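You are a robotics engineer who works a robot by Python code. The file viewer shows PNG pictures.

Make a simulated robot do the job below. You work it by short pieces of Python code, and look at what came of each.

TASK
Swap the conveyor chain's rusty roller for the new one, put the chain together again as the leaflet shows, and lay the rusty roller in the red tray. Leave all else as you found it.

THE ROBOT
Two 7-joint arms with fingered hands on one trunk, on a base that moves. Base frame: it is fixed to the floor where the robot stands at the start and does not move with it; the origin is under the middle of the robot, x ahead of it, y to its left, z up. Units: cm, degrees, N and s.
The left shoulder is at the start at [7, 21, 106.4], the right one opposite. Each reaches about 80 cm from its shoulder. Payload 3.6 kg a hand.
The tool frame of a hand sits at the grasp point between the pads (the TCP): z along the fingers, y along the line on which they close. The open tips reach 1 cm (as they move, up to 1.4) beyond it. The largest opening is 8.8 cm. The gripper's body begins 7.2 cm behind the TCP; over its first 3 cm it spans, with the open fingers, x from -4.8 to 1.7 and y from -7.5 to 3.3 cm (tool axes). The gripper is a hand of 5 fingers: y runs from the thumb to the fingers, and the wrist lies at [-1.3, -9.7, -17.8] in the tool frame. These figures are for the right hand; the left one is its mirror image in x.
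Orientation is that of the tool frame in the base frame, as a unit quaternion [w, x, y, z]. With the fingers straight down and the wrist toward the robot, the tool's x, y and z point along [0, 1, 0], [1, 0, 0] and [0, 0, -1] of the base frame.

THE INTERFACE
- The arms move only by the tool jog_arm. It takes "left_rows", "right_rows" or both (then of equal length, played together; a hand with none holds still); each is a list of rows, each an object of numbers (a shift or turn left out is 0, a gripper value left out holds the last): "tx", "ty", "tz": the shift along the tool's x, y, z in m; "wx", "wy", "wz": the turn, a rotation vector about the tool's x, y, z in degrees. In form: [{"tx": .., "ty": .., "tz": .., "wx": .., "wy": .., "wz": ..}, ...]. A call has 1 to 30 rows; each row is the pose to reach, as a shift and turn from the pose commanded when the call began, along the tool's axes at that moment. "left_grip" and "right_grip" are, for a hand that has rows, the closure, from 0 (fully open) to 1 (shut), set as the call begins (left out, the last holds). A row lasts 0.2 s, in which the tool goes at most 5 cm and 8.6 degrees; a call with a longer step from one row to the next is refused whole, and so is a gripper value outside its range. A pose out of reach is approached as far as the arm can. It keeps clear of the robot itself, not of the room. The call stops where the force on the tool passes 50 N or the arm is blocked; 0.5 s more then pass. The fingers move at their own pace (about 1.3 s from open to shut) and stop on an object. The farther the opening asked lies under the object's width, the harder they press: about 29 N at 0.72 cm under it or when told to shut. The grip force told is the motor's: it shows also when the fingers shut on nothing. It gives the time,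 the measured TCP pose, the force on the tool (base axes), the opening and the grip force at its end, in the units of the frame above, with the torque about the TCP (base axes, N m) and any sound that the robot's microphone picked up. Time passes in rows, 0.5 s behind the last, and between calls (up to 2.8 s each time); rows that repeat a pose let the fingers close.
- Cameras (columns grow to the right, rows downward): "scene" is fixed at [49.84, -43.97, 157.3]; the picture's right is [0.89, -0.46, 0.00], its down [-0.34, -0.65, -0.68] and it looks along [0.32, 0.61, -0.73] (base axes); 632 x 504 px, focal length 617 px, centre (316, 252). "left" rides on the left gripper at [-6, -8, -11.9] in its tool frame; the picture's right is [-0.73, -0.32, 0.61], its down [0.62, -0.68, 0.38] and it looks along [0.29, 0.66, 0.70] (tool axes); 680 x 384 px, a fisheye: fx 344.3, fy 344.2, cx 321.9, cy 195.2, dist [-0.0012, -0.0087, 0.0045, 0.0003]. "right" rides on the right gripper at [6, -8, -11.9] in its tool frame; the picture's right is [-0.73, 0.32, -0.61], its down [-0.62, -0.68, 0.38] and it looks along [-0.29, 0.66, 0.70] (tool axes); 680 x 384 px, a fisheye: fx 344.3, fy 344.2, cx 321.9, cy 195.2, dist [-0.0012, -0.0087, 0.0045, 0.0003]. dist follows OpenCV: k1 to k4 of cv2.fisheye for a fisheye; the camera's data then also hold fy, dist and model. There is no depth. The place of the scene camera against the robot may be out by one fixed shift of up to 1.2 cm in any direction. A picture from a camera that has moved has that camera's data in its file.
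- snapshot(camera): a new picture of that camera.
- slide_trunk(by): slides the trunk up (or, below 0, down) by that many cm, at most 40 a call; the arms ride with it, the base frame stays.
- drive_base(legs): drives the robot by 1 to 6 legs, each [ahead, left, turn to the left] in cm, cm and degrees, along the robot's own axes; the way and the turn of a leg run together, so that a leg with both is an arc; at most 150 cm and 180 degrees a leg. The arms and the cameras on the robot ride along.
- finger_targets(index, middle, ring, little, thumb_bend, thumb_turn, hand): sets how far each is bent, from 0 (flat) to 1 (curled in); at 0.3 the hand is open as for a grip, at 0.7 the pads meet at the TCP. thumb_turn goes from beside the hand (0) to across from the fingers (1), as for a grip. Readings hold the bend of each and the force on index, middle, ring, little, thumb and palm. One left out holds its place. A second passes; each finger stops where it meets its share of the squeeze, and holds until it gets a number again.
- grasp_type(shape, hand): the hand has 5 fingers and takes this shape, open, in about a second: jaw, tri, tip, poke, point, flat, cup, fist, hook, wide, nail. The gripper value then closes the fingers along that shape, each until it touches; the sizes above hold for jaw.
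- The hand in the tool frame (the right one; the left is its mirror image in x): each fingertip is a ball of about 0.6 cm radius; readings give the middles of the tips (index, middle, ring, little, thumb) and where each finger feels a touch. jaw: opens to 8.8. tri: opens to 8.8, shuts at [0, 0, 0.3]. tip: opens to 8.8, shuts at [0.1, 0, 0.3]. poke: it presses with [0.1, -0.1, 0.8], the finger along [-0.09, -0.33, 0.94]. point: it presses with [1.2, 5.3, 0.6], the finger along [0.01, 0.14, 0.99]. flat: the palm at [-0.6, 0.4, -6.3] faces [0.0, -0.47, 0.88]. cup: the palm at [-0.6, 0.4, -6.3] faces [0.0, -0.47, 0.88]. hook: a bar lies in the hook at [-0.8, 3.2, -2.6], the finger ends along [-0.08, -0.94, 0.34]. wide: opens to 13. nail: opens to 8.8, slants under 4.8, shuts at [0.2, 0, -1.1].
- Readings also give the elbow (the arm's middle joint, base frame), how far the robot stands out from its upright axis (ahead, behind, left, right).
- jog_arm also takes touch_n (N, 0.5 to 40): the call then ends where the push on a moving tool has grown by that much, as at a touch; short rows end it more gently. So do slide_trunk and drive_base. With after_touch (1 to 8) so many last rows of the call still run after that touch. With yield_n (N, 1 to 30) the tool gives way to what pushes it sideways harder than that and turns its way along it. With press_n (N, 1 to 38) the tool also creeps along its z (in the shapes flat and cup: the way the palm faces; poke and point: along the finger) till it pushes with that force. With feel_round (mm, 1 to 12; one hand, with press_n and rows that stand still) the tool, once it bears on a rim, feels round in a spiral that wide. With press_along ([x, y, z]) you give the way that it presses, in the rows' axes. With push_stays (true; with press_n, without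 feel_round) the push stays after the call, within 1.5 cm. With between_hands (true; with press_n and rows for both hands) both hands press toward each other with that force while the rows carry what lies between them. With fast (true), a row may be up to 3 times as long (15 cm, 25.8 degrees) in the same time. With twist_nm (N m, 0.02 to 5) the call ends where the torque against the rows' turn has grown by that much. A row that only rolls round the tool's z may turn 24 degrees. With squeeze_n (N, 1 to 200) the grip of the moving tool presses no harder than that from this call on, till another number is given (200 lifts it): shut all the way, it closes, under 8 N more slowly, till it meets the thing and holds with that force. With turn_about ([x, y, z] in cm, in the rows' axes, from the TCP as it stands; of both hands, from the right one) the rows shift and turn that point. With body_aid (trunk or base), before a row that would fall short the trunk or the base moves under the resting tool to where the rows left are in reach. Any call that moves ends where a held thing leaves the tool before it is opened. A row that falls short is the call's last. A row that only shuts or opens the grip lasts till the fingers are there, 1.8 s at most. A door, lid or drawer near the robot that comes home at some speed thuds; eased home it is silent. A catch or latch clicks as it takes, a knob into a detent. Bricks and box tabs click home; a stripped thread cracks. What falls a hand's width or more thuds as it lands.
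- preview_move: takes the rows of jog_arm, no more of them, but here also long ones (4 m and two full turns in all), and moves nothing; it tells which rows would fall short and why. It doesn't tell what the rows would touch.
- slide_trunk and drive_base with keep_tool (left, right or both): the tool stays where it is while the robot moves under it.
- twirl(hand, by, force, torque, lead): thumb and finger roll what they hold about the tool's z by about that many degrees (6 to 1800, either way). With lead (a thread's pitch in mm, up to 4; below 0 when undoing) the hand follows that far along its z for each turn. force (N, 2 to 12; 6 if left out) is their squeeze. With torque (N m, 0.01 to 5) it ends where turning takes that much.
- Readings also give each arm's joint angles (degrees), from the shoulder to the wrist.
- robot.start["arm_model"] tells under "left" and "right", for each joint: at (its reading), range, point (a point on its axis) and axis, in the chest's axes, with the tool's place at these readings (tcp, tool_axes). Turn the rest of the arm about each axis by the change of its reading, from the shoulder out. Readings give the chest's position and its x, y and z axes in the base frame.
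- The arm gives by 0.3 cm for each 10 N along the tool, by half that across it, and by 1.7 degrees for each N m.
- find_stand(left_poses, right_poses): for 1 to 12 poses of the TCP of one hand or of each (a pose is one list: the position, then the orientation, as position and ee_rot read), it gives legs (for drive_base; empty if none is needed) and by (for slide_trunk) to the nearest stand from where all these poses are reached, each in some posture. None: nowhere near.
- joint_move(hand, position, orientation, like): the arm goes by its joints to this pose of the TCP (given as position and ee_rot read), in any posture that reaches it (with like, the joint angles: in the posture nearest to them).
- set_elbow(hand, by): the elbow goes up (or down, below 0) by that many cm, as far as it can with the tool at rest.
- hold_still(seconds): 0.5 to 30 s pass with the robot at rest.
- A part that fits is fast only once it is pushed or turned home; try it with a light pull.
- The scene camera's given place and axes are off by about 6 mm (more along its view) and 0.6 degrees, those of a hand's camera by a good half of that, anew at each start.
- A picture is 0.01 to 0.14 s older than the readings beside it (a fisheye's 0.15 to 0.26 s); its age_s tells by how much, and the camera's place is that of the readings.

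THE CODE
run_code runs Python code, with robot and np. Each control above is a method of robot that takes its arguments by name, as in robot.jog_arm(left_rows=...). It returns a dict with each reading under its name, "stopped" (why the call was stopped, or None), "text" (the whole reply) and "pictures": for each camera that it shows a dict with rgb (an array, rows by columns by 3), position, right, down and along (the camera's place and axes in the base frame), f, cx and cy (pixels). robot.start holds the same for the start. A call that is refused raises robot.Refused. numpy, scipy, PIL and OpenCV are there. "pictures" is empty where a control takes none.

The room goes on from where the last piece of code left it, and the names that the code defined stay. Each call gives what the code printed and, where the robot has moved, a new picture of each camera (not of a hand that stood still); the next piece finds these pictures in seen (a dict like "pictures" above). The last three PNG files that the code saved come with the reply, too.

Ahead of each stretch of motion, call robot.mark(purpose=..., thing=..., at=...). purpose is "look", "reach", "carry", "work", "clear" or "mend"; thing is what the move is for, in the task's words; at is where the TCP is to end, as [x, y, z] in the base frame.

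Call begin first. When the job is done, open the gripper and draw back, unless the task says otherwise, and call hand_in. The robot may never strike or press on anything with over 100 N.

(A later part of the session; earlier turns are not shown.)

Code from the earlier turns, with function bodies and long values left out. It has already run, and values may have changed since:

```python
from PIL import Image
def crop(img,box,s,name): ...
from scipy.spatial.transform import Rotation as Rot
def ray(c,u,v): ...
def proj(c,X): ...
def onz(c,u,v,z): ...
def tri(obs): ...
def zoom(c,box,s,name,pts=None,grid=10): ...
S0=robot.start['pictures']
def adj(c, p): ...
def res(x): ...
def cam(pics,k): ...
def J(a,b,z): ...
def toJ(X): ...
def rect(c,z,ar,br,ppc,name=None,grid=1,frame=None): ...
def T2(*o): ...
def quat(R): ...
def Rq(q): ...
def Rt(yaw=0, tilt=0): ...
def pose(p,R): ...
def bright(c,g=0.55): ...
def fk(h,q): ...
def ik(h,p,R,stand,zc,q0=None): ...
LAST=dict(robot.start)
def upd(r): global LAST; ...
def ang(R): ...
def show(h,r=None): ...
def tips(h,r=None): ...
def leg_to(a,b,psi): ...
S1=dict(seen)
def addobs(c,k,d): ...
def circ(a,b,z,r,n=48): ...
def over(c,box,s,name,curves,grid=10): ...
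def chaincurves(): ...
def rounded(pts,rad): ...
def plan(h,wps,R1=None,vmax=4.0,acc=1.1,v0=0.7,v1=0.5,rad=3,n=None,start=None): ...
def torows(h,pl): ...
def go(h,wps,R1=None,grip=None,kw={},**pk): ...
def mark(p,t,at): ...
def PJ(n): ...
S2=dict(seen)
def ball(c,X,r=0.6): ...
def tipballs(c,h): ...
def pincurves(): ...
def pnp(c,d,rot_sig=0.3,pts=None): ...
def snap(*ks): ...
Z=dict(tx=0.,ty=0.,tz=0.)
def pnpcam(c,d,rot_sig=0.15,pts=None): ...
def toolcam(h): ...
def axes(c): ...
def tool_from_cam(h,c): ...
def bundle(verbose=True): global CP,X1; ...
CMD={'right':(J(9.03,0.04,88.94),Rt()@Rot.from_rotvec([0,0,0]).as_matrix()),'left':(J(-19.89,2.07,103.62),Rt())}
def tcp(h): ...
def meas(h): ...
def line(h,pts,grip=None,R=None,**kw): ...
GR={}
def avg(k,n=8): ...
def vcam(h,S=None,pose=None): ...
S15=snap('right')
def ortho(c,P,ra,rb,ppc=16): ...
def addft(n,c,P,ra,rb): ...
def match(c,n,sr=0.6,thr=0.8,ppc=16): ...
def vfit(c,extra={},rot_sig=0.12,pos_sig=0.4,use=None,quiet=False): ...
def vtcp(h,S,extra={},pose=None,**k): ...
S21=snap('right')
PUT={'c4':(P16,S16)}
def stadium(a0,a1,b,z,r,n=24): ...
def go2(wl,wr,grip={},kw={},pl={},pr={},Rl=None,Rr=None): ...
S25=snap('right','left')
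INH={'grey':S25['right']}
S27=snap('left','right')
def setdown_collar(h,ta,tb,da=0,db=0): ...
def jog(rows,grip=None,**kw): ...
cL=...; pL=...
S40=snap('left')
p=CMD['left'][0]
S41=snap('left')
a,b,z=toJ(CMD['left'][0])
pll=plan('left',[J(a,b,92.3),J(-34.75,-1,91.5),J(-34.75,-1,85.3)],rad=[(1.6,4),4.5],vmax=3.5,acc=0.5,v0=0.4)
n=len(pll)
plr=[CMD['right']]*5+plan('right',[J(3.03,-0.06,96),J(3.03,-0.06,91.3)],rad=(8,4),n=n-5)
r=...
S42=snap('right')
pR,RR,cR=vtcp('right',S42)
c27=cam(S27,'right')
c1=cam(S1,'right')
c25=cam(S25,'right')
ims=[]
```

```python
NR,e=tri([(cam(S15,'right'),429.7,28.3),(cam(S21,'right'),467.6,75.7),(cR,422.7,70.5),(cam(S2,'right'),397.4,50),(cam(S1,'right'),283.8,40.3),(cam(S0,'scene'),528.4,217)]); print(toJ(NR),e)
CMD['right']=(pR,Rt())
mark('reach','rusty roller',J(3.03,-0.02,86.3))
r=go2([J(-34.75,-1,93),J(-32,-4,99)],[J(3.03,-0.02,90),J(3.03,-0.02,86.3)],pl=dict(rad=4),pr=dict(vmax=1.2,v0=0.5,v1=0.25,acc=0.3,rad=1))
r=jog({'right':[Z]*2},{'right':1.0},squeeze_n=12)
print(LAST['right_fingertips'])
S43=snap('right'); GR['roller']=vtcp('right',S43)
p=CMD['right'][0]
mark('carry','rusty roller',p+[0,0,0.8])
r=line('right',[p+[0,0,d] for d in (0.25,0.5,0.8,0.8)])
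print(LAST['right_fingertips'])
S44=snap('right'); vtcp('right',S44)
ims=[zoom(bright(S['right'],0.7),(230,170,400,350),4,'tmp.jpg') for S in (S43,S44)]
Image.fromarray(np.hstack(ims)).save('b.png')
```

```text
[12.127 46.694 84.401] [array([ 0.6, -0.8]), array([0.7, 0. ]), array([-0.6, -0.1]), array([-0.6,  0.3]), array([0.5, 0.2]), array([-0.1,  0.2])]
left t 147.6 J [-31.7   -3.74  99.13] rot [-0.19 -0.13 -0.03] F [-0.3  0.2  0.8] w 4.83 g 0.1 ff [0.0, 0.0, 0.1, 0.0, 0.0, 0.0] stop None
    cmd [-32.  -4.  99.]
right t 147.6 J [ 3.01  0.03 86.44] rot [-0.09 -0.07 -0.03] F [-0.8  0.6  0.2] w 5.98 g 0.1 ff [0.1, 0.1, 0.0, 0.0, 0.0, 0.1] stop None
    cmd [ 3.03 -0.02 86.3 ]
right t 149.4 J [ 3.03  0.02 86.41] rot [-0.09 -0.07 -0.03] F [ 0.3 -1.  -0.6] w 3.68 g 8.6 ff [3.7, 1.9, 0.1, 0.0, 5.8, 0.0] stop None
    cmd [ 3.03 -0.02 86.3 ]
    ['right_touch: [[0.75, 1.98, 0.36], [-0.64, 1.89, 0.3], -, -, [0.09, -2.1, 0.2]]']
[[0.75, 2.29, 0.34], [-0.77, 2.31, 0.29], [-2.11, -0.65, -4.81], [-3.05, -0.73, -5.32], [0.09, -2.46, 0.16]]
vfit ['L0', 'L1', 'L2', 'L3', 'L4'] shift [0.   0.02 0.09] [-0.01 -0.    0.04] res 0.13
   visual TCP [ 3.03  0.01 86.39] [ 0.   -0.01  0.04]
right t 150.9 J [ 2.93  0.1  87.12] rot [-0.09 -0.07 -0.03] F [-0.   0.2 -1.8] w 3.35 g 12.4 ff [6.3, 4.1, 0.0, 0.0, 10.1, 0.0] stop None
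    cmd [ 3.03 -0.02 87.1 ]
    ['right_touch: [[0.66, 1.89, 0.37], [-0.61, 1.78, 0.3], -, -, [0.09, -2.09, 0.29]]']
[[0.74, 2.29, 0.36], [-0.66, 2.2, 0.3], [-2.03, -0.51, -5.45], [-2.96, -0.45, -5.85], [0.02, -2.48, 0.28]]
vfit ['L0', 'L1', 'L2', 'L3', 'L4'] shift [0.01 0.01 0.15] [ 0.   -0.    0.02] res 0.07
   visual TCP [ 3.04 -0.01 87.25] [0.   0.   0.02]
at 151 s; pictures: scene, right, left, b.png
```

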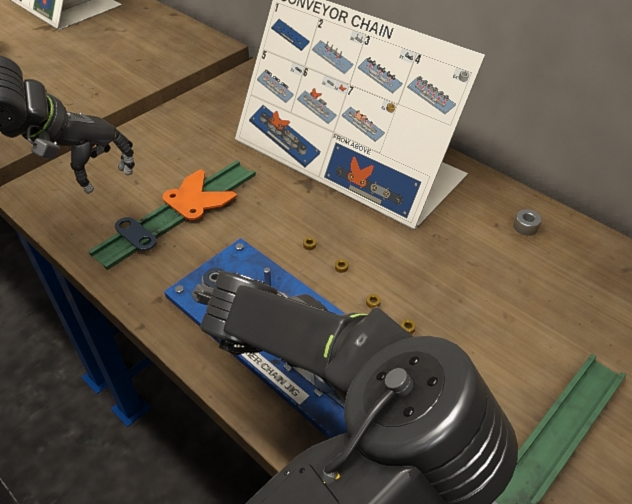

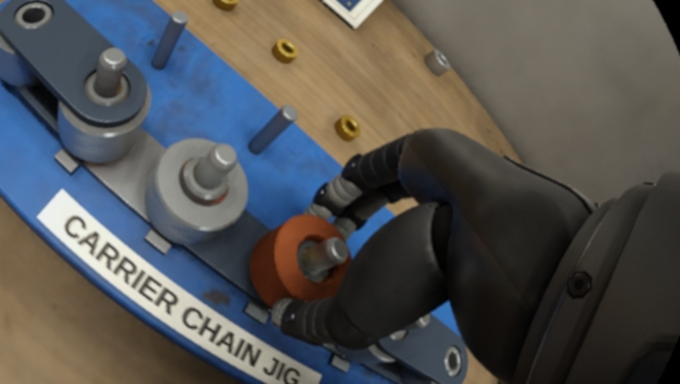

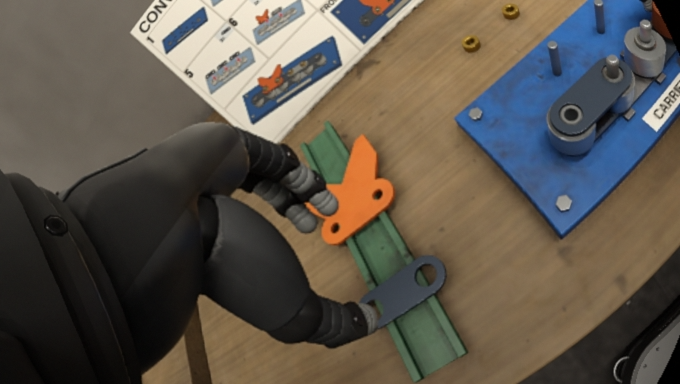

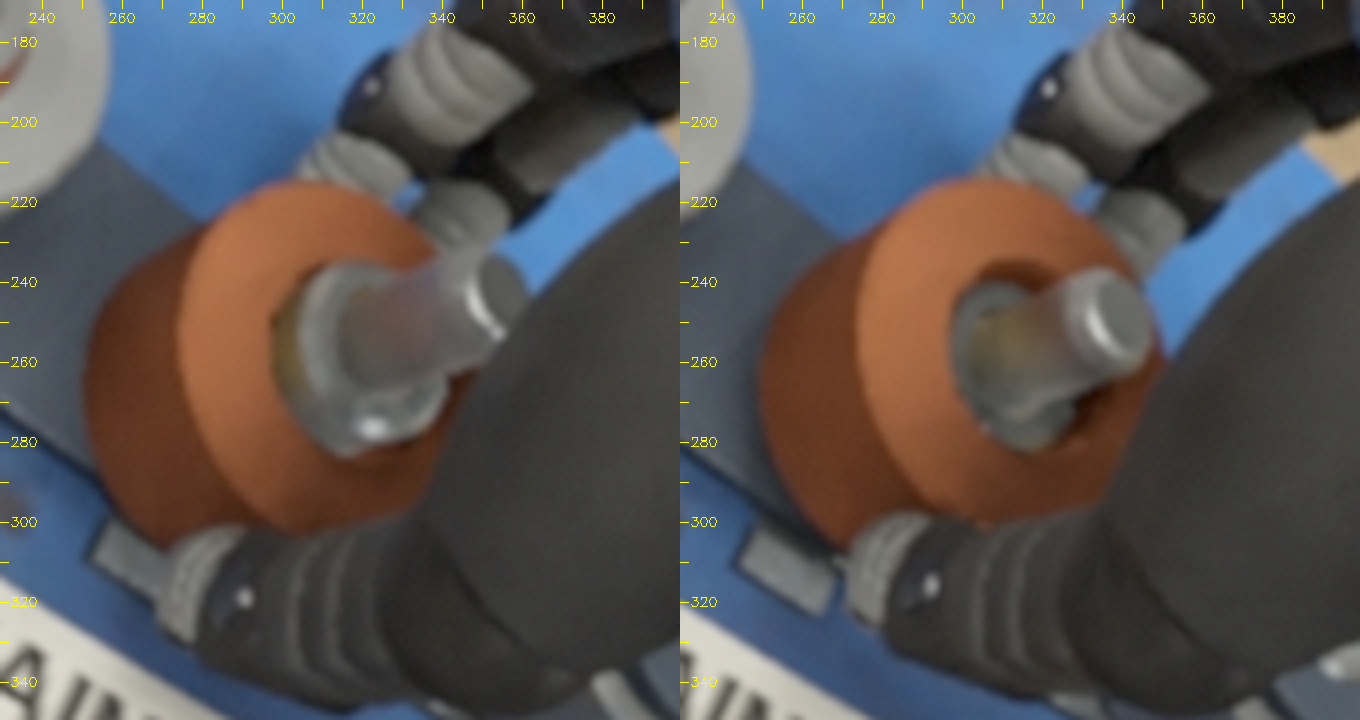

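```python
a,b,z=toJ(CMD['right'][0])
mark('carry','rusty roller',J(52.3,4,84.3))
pl=plan('right',[J(a,b,95),J(52.3,4,94),J(52.3,4,87.8)],rad=[(3,6),(6,5)],vmax=3.8,acc=0.5,v0=0.6)
rows=torows('right',pl); pv=robot.preview_move(right_rows=rows); print(len(rows),pv['text'])
```

```text
22 every row is in reach
right fingertips at the last pose, as now bent (base frame): [[91.7, -43.8, 87.3], [92.1, -45.3, 87.4], [90.1, -47.4, 93.1], [90.3, -48.4, 93.6], [87.4, -46.1, 87.5]]
at 151 s; pictures: scene
```

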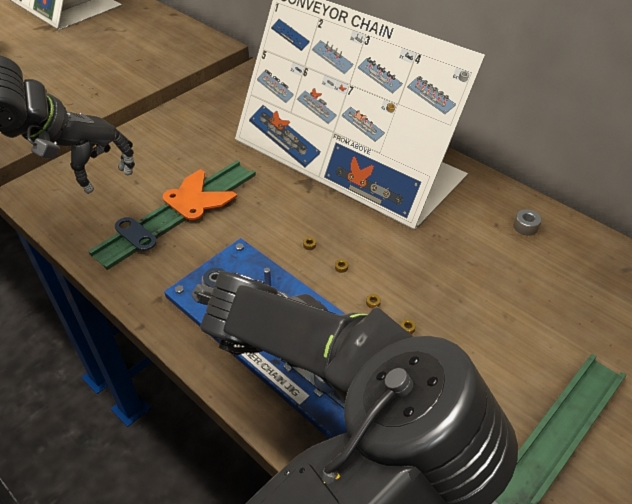

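```python
r=jog({'right':rows})
S45=snap('right'); print(LAST['right_fingertips'],LAST['right_joint angles'])
rect(vcam('right',S45),84.9,(40,64),(-10,16),30,'a.png',grid=1);
```

```text
right t 156.5 J [52.26  4.18 87.68] rot [ 0.    0.   -0.03] F [ 1.   0.7 -2.2] w 3.27 g 12.0 ff [6.5, 4.3, 0.0, 0.0, 10.3, 0.1] stop None
    cmd [52.3  4.  87.8]
    ['right_touch: [[0.7, 2.05, 0.48], [-0.65, 1.83, 0.28], -, -, [0.08, -2.08, 0.11]]']
[[0.74, 2.29, 0.36], [-0.66, 2.2, 0.3], [-2.06, -0.39, -5.42], [-3.13, -0.52, -5.97], [-0.04, -2.48, 0.2]] [114.8, 79.9, -122.7, 89.9, -92.9, 45.3, -168.2]
at 156 s; pictures: scene, right, a.png
```

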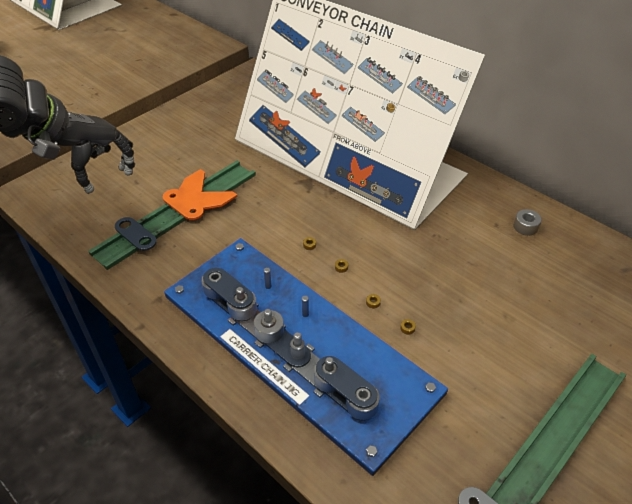

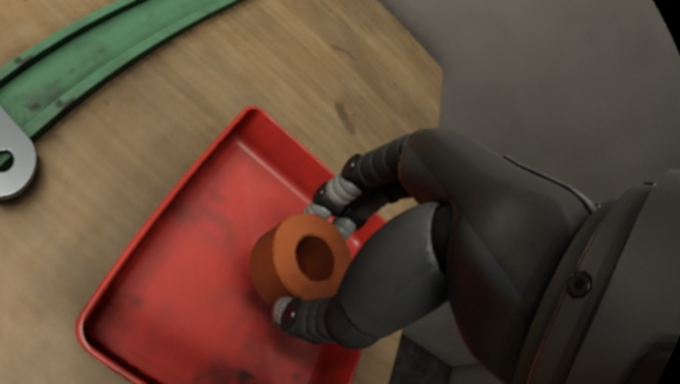

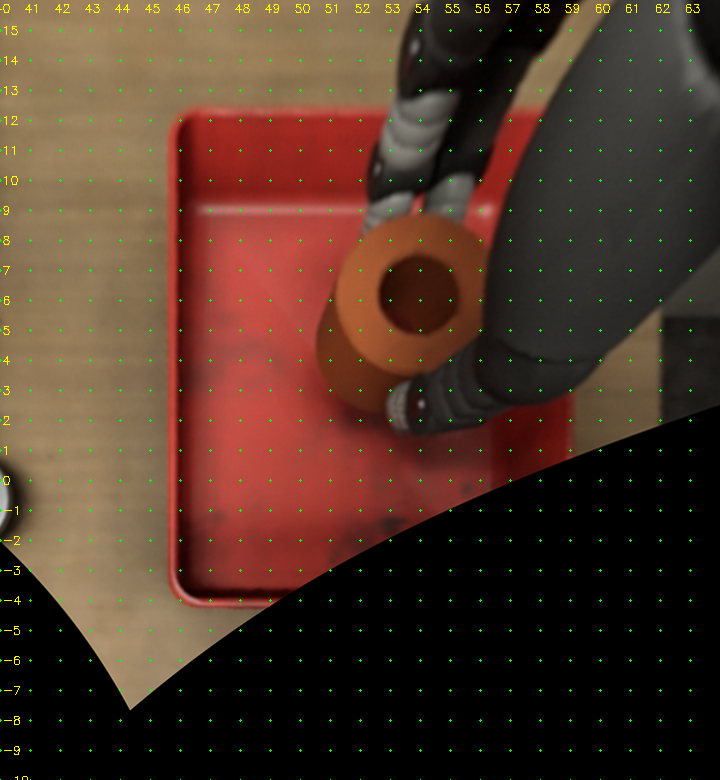

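```python
r=go('right',[J(52.3,4,85.3)],vmax=1.2,v0=0.6,v1=0.4,acc=0.4)
r=line('right',[J(52.3,4,z) for z in (84.9,84.6,84.3,84.1,83.9,83.7,83.5)],touch_n=3.5)
if r['stopped']:
    mark('clear','rusty roller',J(60,-3,97))
    r=jog({'right':[Z]},{'right':0.3})
for st in [(0,-40,40),(0,-39,38),(0,-41,45),(1,-42,50),(0,-38,32)]:
  for zz in (83.9,90):
    o=ik('right',J(12.13,46.7,zz),Rt(),st,106.4); print(st,zz,round(o[0],2),o[1].round(0),o[3].round(0))
print(LAST['robot x, y, heading'],toJ([*LAST['robot x, y, heading'][:2],0]),LAST['stands out'])
```

```text
right t 157.7 J [52.31  4.12 85.2 ] rot [ 0.    0.   -0.03] F [ 0.  -0.5 -2.5] w 3.27 g 12.0 ff [6.7, 4.2, 0.1, 0.0, 10.3, 0.0] stop None
    cmd [52.3  4.  85.3]
    ['right_touch: [[0.73, 1.96, 0.41], [-0.64, 1.89, 0.24], -, -, [0.04, -2.08, 0.2]]']
right t 159.6 J [52.3  4.1 84.1] rot [ 0.    0.   -0.03] F [-0.8 -0.6 -2.2] w 3.3 g 11.8 ff [6.9, 4.8, 0.0, 0.0, 10.8, 0.0] stop stopped in row 7 (right hand): the force on the tool changed by as much as was asked; the commanded pose now lies on the row's line, as far along as the tool got
    cmd [52.3  4.  84.1]
    ['right_touch: [[0.65, 1.88, 0.31], [-0.63, 1.9, 0.34], -, -, [0.11, -2.15, 0.19]]']
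right t 161.5 J [52.28  3.94 83.9 ] rot [ 0.    0.   -0.03] F [-0.2  0.2 -0.4] w 6.28 g 0.0 ff [0.0, 0.0, 0.0, 0.1, 0.1, 0.0] stop None
    cmd [52.3  4.  84.1]
(0, -40, 40) 83.9 0.0 [  85.   59.  -93.   37. -100.   49. -157.] [ 19.   9. 105.]
(0, -40, 40) 90 0.0 [  95.   60.  -97.   39. -100.   55. -158.] [ 20.   8. 108.]
(0, -39, 38) 83.9 0.0 [  86.   59.  -95.   42. -102.   49. -153.] [ 21.   9. 105.]
(0, -39, 38) 90 0.0 [  95.   60.  -98.   43. -101.   55. -154.] [ 21.   9. 108.]
(0, -41, 45) 83.9 0.0 [  83.   66.  -91.   36.  -99.   49. -159.] [ 18.   8. 105.]
(0, -41, 45) 90 0.0 [  94.   66.  -95.   38. -100.   55. -160.] [ 19.   8. 107.]
(1, -42, 50) 83.9 0.0 [  81.   70.  -88.   34.  -97.   48. -162.] [ 17.   8. 105.]
(1, -42, 50) 90 0.0 [  94.   71.  -93.   36. -100.   56. -163.] [ 18.   8. 107.]
(0, -38, 32) 83.9 0.0 [  87.   50.  -96.   39. -101.   49. -152.] [ 21.   9. 105.]
(0, -38, 32) 90 0.0 [  95.   50.  -99.   40.  -99.   55. -154.] [ 21.   9. 108.]
[23.85, -17.36, 18.9] [  4.391 -49.183   0.   ] [59.4, 26.7, 58.0, 57.1]
at 161 s; pictures: scene, right
```

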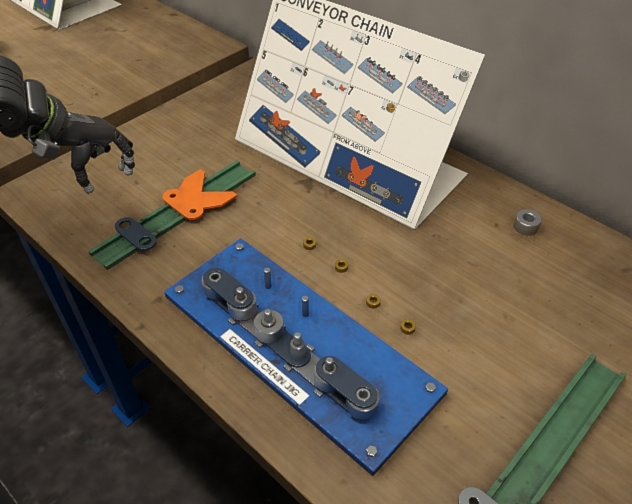

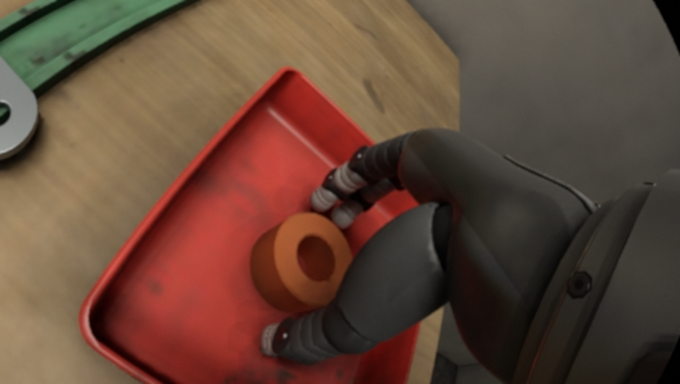

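```python
p0=CMD['right']
pl=plan('right',[J(52.3,4,93),J(60,-2,96)],Rt(-38),rad=4,n=12)
# keep the hand unturned until it is above the roller
pl=[(p,Rt(-38*(lambda u:u*u*(3-2*u))(max(0,(i-2)/9)))) for i,(p,R) in enumerate(pl)]
r=jog({'right':torows('right',pl)})
def after_drive():
    for h in CMD: CMD[h]=meas(h)
    x,y,hd=LAST['robot x, y, heading']; print('stand',toJ([x,y,0]).round(1),round(hd-19,1),LAST['stopped']); show('left'); show('right')
HOME=(4.39,-49.18,-0.1)
L=leg_to(0.5,-40.5,42); print(L)
mark('reach','new roller',J(12.13,46.7,83.9))
r=upd(robot.drive_base(legs=[L])); r=upd(robot.hold_still(seconds=0.5)); after_drive()
```

```text
right t 164.5 J [59.89 -1.75 95.9 ] rot [ -0.52  -0.08 -37.71] F [ 0.9 -0.3  0.4] w 6.3 g 0.1 ff [0.0, 0.0, 0.0, 0.0, 0.0, 0.1] stop None
    cmd [60. -2. 96.]
[9.7, 0.5, 42.1]
stand [  0.  -40.8   0. ] 43.4 None
left t 167.5 J [-57.28 -32.4   99.15] rot [-0.1  -0.07 43.57] F [-0.1 -0.1  0.8] w 4.83 g 0.1 ff [0.0, 0.0, 0.0, 0.1, 0.0, 0.0] stop None
right t 167.5 J [ 7.77 32.22 95.98] rot [-0.12 -0.23  5.76] F [-0.5  0.2  0.2] w 6.3 g 0.0 ff [0.1, 0.1, 0.0, 0.0, 0.0, 0.0] stop None
at 168 s; pictures: scene, right, left
```

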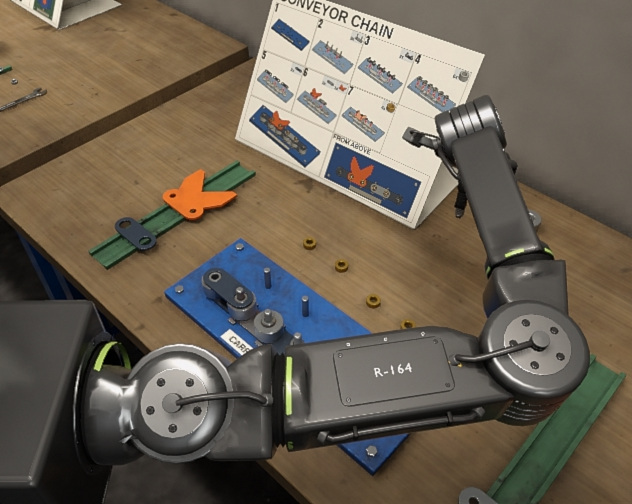

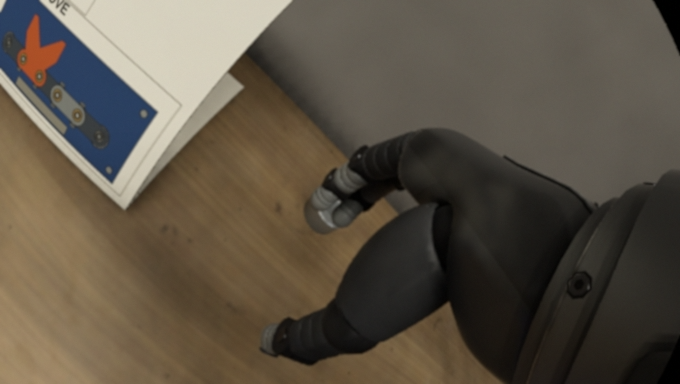

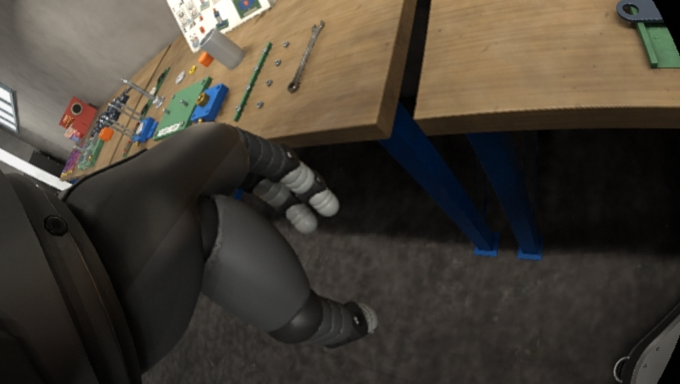

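```python
cs0=cam(S0,'scene'); print('back edge',toJ(onz(cs0,546,195,82.2)),toJ(onz(cs0,630,238,82.2)))
CMD['right']=(meas('right')[0],Rt(5.76))
pl=plan('right',[J(12.13,46.7,93),J(12.13,46.7,88.0)],Rt(0),rad=(8,4),vmax=3)
rows=torows('right',pl+[(J(12.13,46.7,83.9),Rt())]); pv=robot.preview_move(right_rows=rows); print(len(rows),pv['text'])
if pv['text'].startswith('every row'):
    r=jog({'right':torows('right',pl)}); r=upd(robot.hold_still(seconds=0.5))
    S46=snap('right'); c=vcam('right',S46); print(LAST['right_joint angles'],LAST['chest position'])
    over(bright(c,0.7),(200,170,400,370),6,'a.png',[circ(12.13,46.7,84.4,2.08),circ(12.13,46.7,82.2,2.08),circ(12.13,46.7,84.4,1.03,24)])
```

```text
back edge [10.688 56.545 82.2  ] [26.55  56.386 82.2  ]
9 every row is in reach
right fingertips at the last pose, as now bent (base frame): [[120.2, 8.3, 83.4], [120.7, 6.9, 83.5], [117.1, 4.2, 88.4], [117.3, 3.4, 89.0], [113.4, 5.2, 83.5]]
right t 169.7 J [12.43 46.73 88.04] rot [-0.19 -0.13 -0.03] F [ 0.1  0.3 -0.3] w 6.3 g 0.0 ff [0.0, 0.1, 0.0, 0.0, 0.1, 0.1] stop None
    cmd [12.13 46.7  88.  ]
[97.4, 65.6, -110.9, 40.5, -91.0, 48.4, -156.9] [30.6, -10.44, 107.75]
at 170 s; pictures: scene, right, a.png
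```

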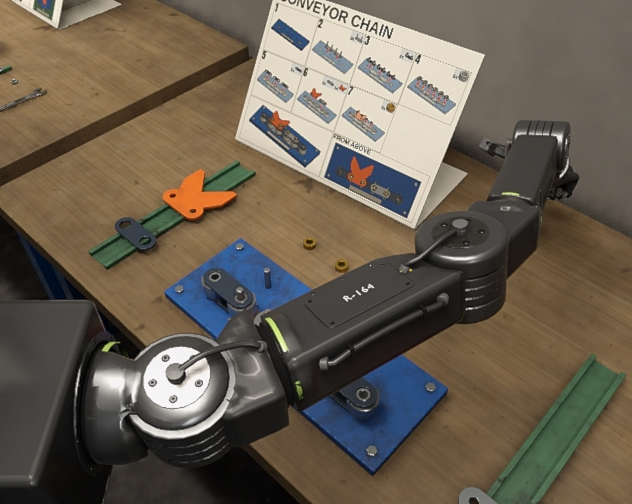

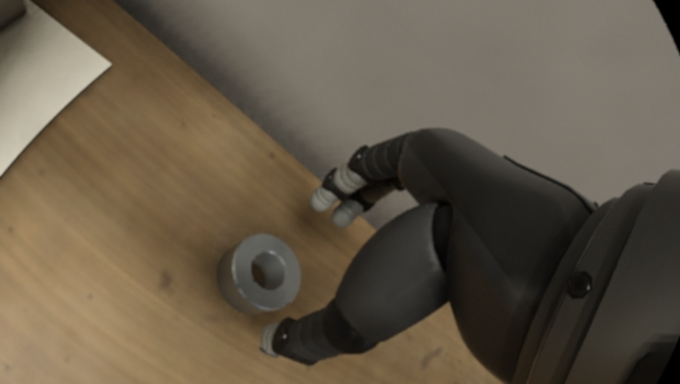

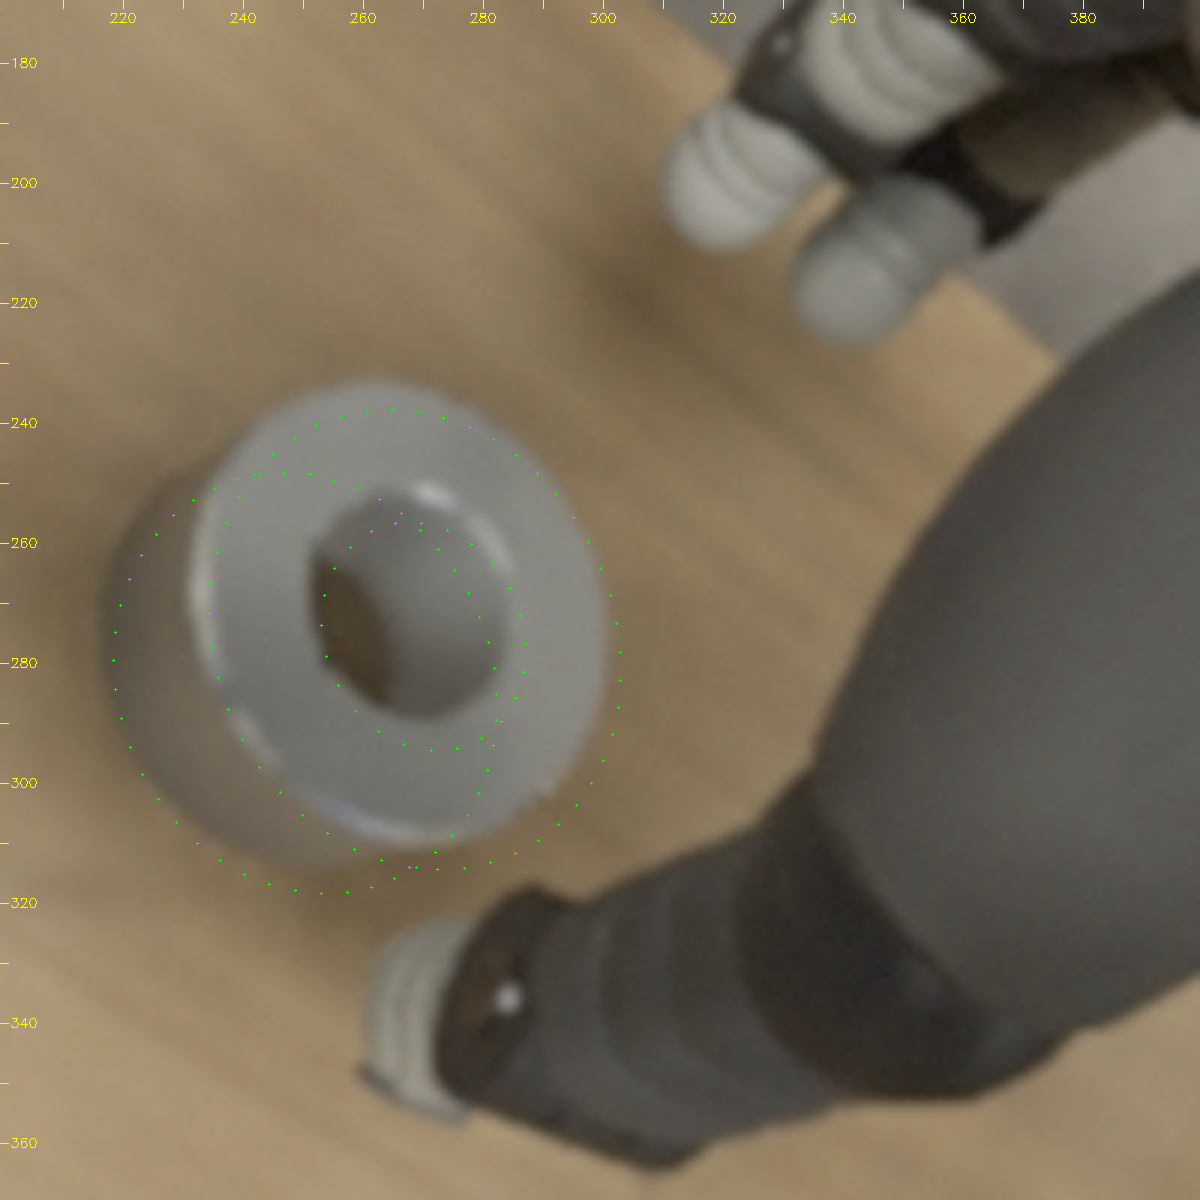

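```python
q=toJ(onz(c,267.7,270.7,84.4)); print(q)
a,b=q[0],q[1]+0.05
r=go('right',[J(a,b,86.5),J(a,b,83.92)],vmax=1.2,v0=0.5,v1=0.25,acc=0.3,rad=1)
r=jog({'right':[Z]*3},{'right':1.0},squeeze_n=12)
print(LAST['right_fingertips'])
S47=snap('right')
ims=[zoom(bright(S['right'],0.7),(230,170,400,350),4,'tmp.jpg') for S in (S45,S47)]
Image.fromarray(np.hstack(ims)).save('b.png')
```

```text
[11.874 46.828 84.4  ]
right t 171.8 J [11.97 46.8  83.74] rot [-0.09 -0.07 -0.03] F [ 0.4 -0.4 -0.5] w 6.3 g 0.1 ff [0.0, 0.0, 0.0, 0.1, 0.0, 0.0] stop None
    cmd [11.87 46.88 83.92]
right t 174.1 J [11.99 46.79 83.71] rot [-0.19 -0.13 -0.03] F [-0.7 -0.6 -0.4] w 3.48 g 8.3 ff [3.7, 3.4, 0.0, 0.0, 6.9, 0.0] stop None
    cmd [11.87 46.88 83.92]
    ['right_touch: [[0.69, 1.89, 0.34], [-0.64, 1.89, 0.31], -, -, [0.08, -2.08, 0.15]]']
[[0.73, 2.33, 0.37], [-0.75, 2.3, 0.3], [-2.08, -0.64, -5.17], [-3.05, -0.7, -5.69], [0.01, -2.64, 0.22]]
at 174 s; pictures: scene, right, b.png
```

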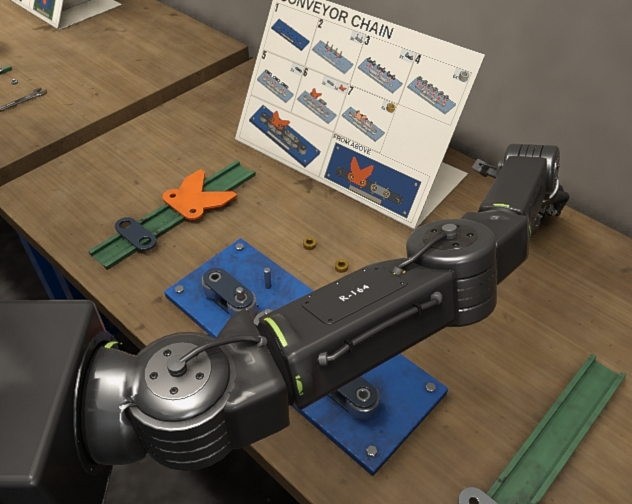

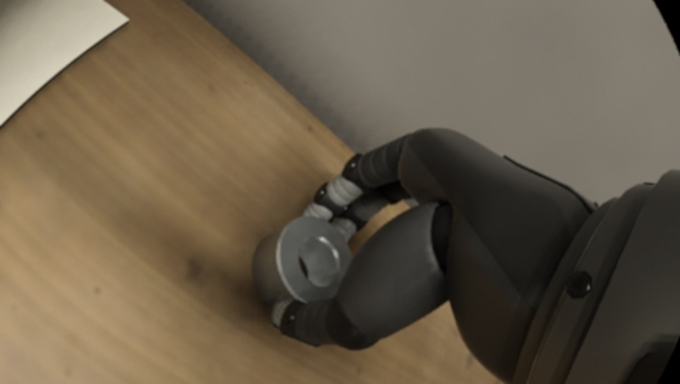

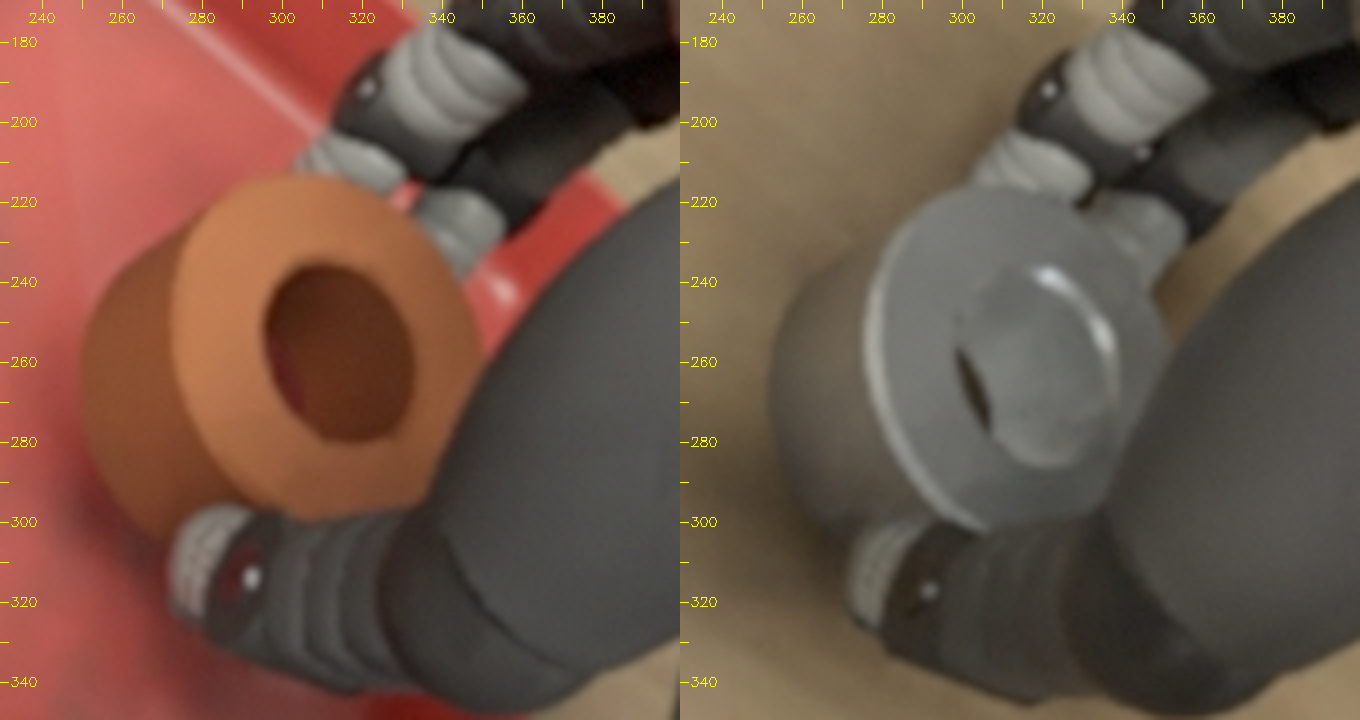

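```python
a,b,z=toJ(CMD['right'][0])
mark('carry','new roller',J(3.03,-0.02,86.3))
pl=plan('right',[J(a,b,93),J(8,15,96)],rad=(6,8),vmax=3.5,acc=0.6,v0=0.6)
rows=torows('right',pl); pv=robot.preview_move(right_rows=rows); print(len(rows),pv['text'])
if pv['text'].startswith('every row'):
    r=jog({'right':rows}); print(LAST['right_joint angles'],toJ(LAST['right_elbow']),LAST['chest position'])
    if not r['stopped']:
        L=leg_to(4.4,-49.2,0); print(L)
        r=upd(robot.drive_base(legs=[L],keep_tool='right')); print(r['text'][-400:]); after_drive(); print(LAST['right_joint angles'],LAST['chest position'])
```

```text
16 every row is in reach
right fingertips at the last pose, as now bent (base frame): [[87.7, 1.4, 95.6], [88.1, 0.1, 95.6], [85.7, -2.2, 101.2], [86.0, -3.0, 101.7], [83.3, -0.8, 95.8]]
right t 177.8 J [ 7.9  14.9  95.89] rot [-0.03 -0.16  0.06] F [ 0.6 -0.  -1.9] w 3.39 g 11.9 ff [5.5, 4.6, 0.1, 0.0, 9.5, 0.1] stop None
    cmd [ 8. 15. 96.]
    ['right_touch: [[0.64, 1.93, 0.27], [-0.58, 1.76, 0.36], -, -, [-0.06, -2.15, 0.21]]']
[60.0, 110.6, -53.3, 138.1, -113.3, 78.9, -101.7] [ 36.462  -5.694 114.02 ] [30.44, -10.45, 108.44]
[-9.6, -1.0, -43.4]
, -, [0.06, -2.11, 0.25]]
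right_joint angles: [43.2, 102.8, -35.8, 134.9, -113.9, 81.6, -100.6]
right_elbow: [76.69, -33.46, 113.8]
trunk travel left (down, up): [-61.9, 32.1]
robot x, y, heading: [30.23, -11.12, 59.3]
stands out: [51.2, 26.7, 58.0, 58.5]
chest position: [30.18, -11.2, 108.33]
chest axes: [[0.5156, 0.8568, -0.0015], [-0.8568, 0.5156, 0.0002], [0.001, 0.0012, 1.0]]
cut short: leg 1
stand [  0.6 -41.1   0. ] 40.3 None
left t 179.2 J [-55.87 -29.38  99.16] rot [ 0.    0.   40.04] F [-1.1 -0.6 -0.5] w 4.83 g 0.0 ff [0.0, 0.0, 0.1, 0.1, 0.0, 0.1] stop None
right t 179.2 J [ 7.92 14.88 96.11] rot [-0.24 -0.45  0.06] F [ 0.1  0.2 -1.8] w 3.4 g 12.3 ff [5.6, 4.6, 0.0, 0.0, 9.6, 0.0] stop None
[43.2, 102.8, -35.8, 134.9, -113.9, 81.6, -100.6] [30.18, -11.2, 108.33]
at 179 s; pictures: scene, right, left
```

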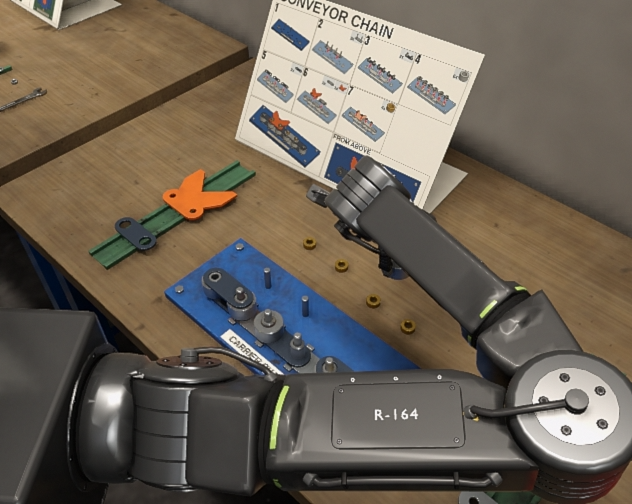

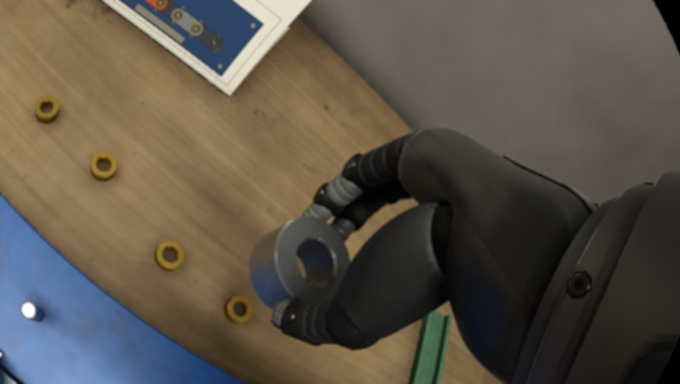

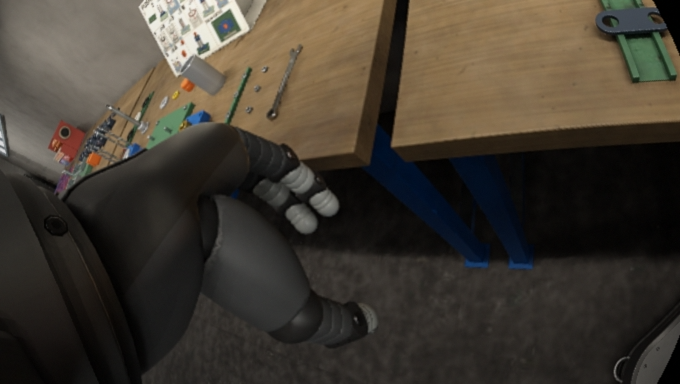

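```python
L=leg_to(4.4,-49.2,0); print(L)
r=upd(robot.drive_base(legs=[L])); r=upd(robot.hold_still(seconds=0.5)); after_drive(); print(LAST['right_joint angles'],LAST['chest position'])
for h in CMD: CMD[h]=(meas(h)[0],Rt(ang(meas(h)[1])[2]))
pl=plan('right',[J(3.03,0,96.5),J(3.03,0,92.3)],Rt(),rad=(8,3.5),vmax=3.5,acc=0.6,v0=0.6,v1=0.4)
rows=torows('right',pl); pv=robot.preview_move(right_rows=rows+torows('right',[(J(3.03,0,89),Rt()),(J(3.03,0,86.3),Rt())])); print(len(rows),pv['text'])
```

```text
[-9.1, -0.8, -40.3]
stand [  5.  -49.8   0. ] 1.7 None
left t 182.1 J [-32.32  -4.94  99.1 ] rot [-0.16  0.03  1.53] F [ 0.9  1.  -0.9] w 4.83 g 0.0 ff [0.0, 0.0, 0.0, 0.1, 0.0, 0.0] stop None
right t 182.1 J [45.14 -9.91 95.98] rot [ -0.45  -0.18 -38.21] F [-0.6  0.8 -2.3] w 3.35 g 12.1 ff [5.0, 5.1, 0.0, 0.0, 9.9, 0.0] stop None
[43.3, 102.8, -35.9, 134.9, -113.9, 81.6, -100.6] [23.85, -17.63, 108.42]
18 right hand would fall short: row 13, 14, 15, 16, 17, 18, 19, 20 (row 13: joint 2, 6 at its end (1 is at the shoulder); short by 2.0 cm and 1.0 degrees; another posture of the arm reaches the last pose; with body_aid the robot looks for a place from which the rows are in reach)
right fingertips at the last pose, as now bent (base frame): [[71.8, 1.2, 85.7], [72.2, -0.2, 85.7], [70.3, -2.2, 91.5], [70.6, -3.2, 91.9], [67.6, -1.0, 85.7]]
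at 182 s; pictures: scene, right, left
```

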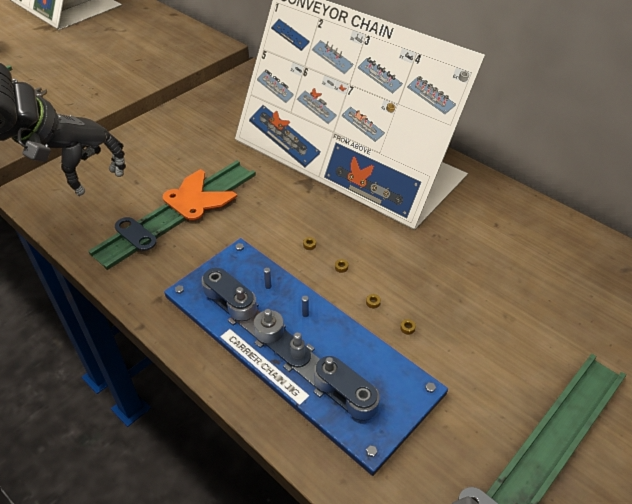

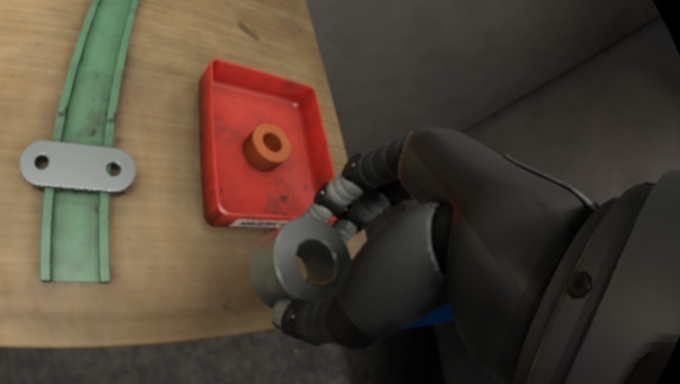

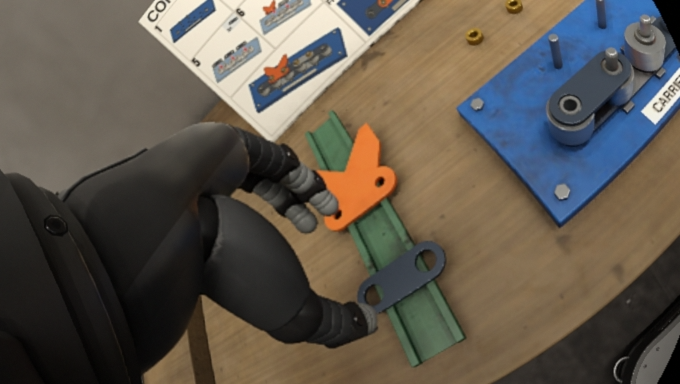

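```python
tail=[(J(3.03,0,89),Rt()),(J(3.03,0,86.3),Rt())]
cands={}
for nm,wps,rad in [('A',[J(35,8,96),J(3.03,0,96),J(3.03,0,92.3)],[12,(8,3.3)]),('B',[J(40,16,96),J(3.03,0,96),J(3.03,0,92.3)],[14,(8,3.3)]),('C',[J(25,12,96),J(3.03,0,96),J(3.03,0,92.3)],[14,(8,3.3)]),('D',[J(32,4,91),J(16,2,95),J(3.03,0,95),J(3.03,0,92.3)],[8,5,(5,2.5)])]:
    pl=plan('right',wps,Rt(),rad=rad,vmax=3.5,acc=0.6,v0=0.6,v1=0.4); cands[nm]=pl
    print(nm,len(pl),robot.preview_move(right_rows=torows('right',pl+tail))['text'].split('\n')[0])
q0=np.array(LAST['right_joint angles']); 
o=ik('right',J(3.03,0,96),Rt(),(5,-49.8,1.7),108.4,q0=[119.5,27.4,-115.4,117.9,-110.7,68.3,-84]); q1=o[1]; print(o)
Rc=Rot.from_euler('z',20.7,degrees=True).as_matrix()
for u in np.linspace(0,1,9):
    P_,R_,pts=fk('right',q0+(q1-q0)*u); print(toJ(Rc@P_+LAST['chest position']).round(1),ang(Rc@R_),toJ(Rc@pts[3]+LAST['chest position']).round(0))
```

```text
A 20 right hand would fall short: row 15, 16, 17, 18, 19, 20, 21, 22 (row 15: joint 1, 2, 6 at its end (1 is at the shoulder); short by 2.1 cm and 1.0 degrees; another posture of the arm reaches the last pose; with body_aid the robot looks for a place from which the rows are in reach)
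B 22 right hand would fall short: row 17, 18, 19, 20, 21, 22, 23, 24 (row 17: joint 1, 2 at its end (1 is at the shoulder); short by 2.7 cm and 1.0 degrees; another posture of the arm reaches the last pose; with body_aid the robot looks for a place from which the rows are in reach)
C 20 right hand would fall short: row 14, 15, 16, 17, 18, 19, 20, 21, 22 (row 14: joint 1, 2 at its end (1 is at the shoulder); short by 1.0 cm and 1.0 degrees; another posture of the arm reaches the last pose; with body_aid the robot looks for a place from which the rows are in reach)
D 19 right hand would fall short: row 14, 15, 16, 17, 18, 19, 20, 21 (row 14: joint 1, 2 at its end (1 is at the shoulder); short by 1.1 cm and 1.0 degrees; another posture of the arm reaches the last pose; with body_aid the robot looks for a place from which the rows are in reach)
(np.float64(0.0001058279173423755), array([ 127.417,   13.591, -120.872,  108.752, -100.058,   61.877,  -81.057]), np.float64(19.122839212552556), array([ 29.876, -17.319, 125.781]))
[45.1 -9.9 96.2] [ -0.19  -0.27 -38.2 ] [ 56. -43. 114.]
[39.3 -6.6 93.9] [ -3.24  12.17 -34.46] [ 56. -39. 109.]
[32.1 -3.6 93. ] [ -6.49  21.09 -28.4 ] [ 55. -34. 107.]
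[24.4 -1.6 93.4] [ -9.46  25.97 -21.09] [ 53. -28. 106.]
[16.9 -0.8 94.3] [-11.57  26.72 -13.65] [ 49. -23. 108.]
[10.5 -0.9 95. ] [-12.19  23.69  -7.16] [ 45. -18. 111.]
[ 5.9 -1.3 95.3] [-10.72  17.58  -2.43] [ 40. -16. 116.]
[ 3.2 -1.  95.4] [-6.74  9.35  0.01] [ 35. -15. 121.]
[ 2.7  0.5 96. ] [-0.  0.  0.] [ 30. -17. 126.]
at 182 s; pictures: scene
```

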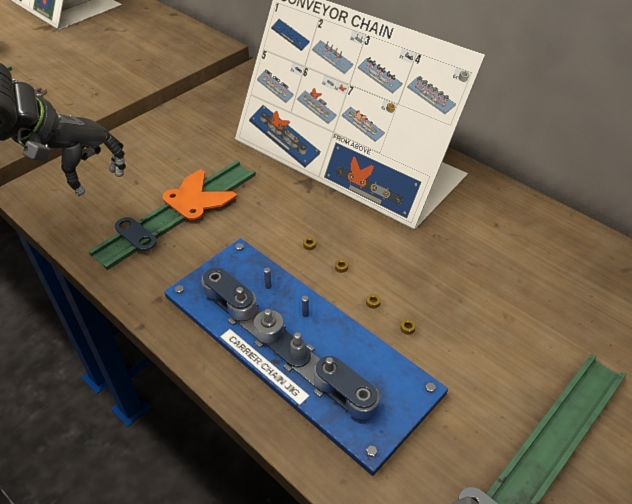

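```python
tp=J(3.03,0,95.5)
r=upd(robot.joint_move(hand='right',position=[float(x) for x in tp],orientation=[float(x) for x in quat(Rt())],like=[121,26,-116,116,-107,69,-84]))
show('right'); print(LAST['right_joint angles'],LAST['chest position'],LAST['right_fingertips'])
CMD['right']=(tp,Rt())
r=upd(robot.hold_still(seconds=0.5))
S48=snap('right','left'); pR,RR,cR=vtcp('right',S48)
zoom(bright(S48['right'],0.7),(130,170,400,384),5,'a.png');
```

```text
Traceback (most recent call last):
  File "code69", line 3, in <module>
    r=upd(robot.joint_move(hand='right',position=[float(x) for x in tp],orientation=[float(x) for x in quat(Rt())],like=[121,26,-116,116,-107,69,-84]))
          ~~~~~~~~~~~~~~~~^^^^^^^^^^^^^^^^^^^^^^^^^^^^^^^^^^^^^^^^^^^^^^^^^^^^^^^^^^^^^^^^^^^^^^^^^^^^^^^^^^^^^^^^^^^^^^^^^^^^^^^^^^^^^^^^^^^^^^^^^^^^
Refused: it found no way there; nothing moved
at 182 s; pictures: scene
```

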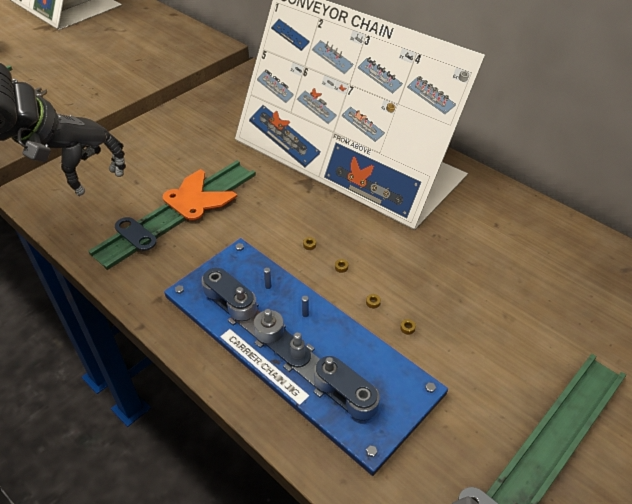

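```python
def jpath(q1,N=22,tiltf=1.0):
    out=[]
    P0_,R0_,_=fk('right',q0); P1_,R1_,_=fk('right',q1)
    d0=CMD['right'][0]-(Rc@P0_+LAST['chest position']); d1=J(3.03,0,95.5)-(Rc@P1_+LAST['chest position'])
    for i in range(1,N+1):
        u=i/N; u=0.5*u+0.5*u*u*(3-2*u)
        P_,R_,pts=fk('right',q0+(q1-q0)*u); R=Rc@R_
        yaw=ang(R)[2]; Ry=Rt(yaw); R=Rot.from_rotvec(Rot.from_matrix(R@Ry.T).as_rotvec()*tiltf).as_matrix()@Ry
        out.append((Rc@P_+LAST['chest position']+d0*(1-u)+d1*u,R if i<N else Rt()))
    return out
q1=ik('right',J(3.03,0,95.5),Rt(),(5,-49.8,1.7),108.4,q0=[119.5,27.4,-115.4,117.9,-110.7,68.3,-84])[1]
for tf in (1.0,0.6,1.3):
    pl=jpath(q1,22,tf); print(tf,robot.preview_move(right_rows=torows('right',pl+[(J(3.03,0,92),Rt())]+tail))['text'].split('\n')[0])
```

```text
1.0 every row is in reach
0.6 right hand would fall short: row 16, 17, 18, 19, 20, 21, 22, 23, 24, 25 (row 16: joint 1, 2 at its end (1 is at the shoulder); short by 1.7 cm and 2.0 degrees; another posture of the arm reaches the last pose; with body_aid the robot looks for a place from which the rows are in reach)
1.3 every row is in reach
at 182 s; pictures: scene
```

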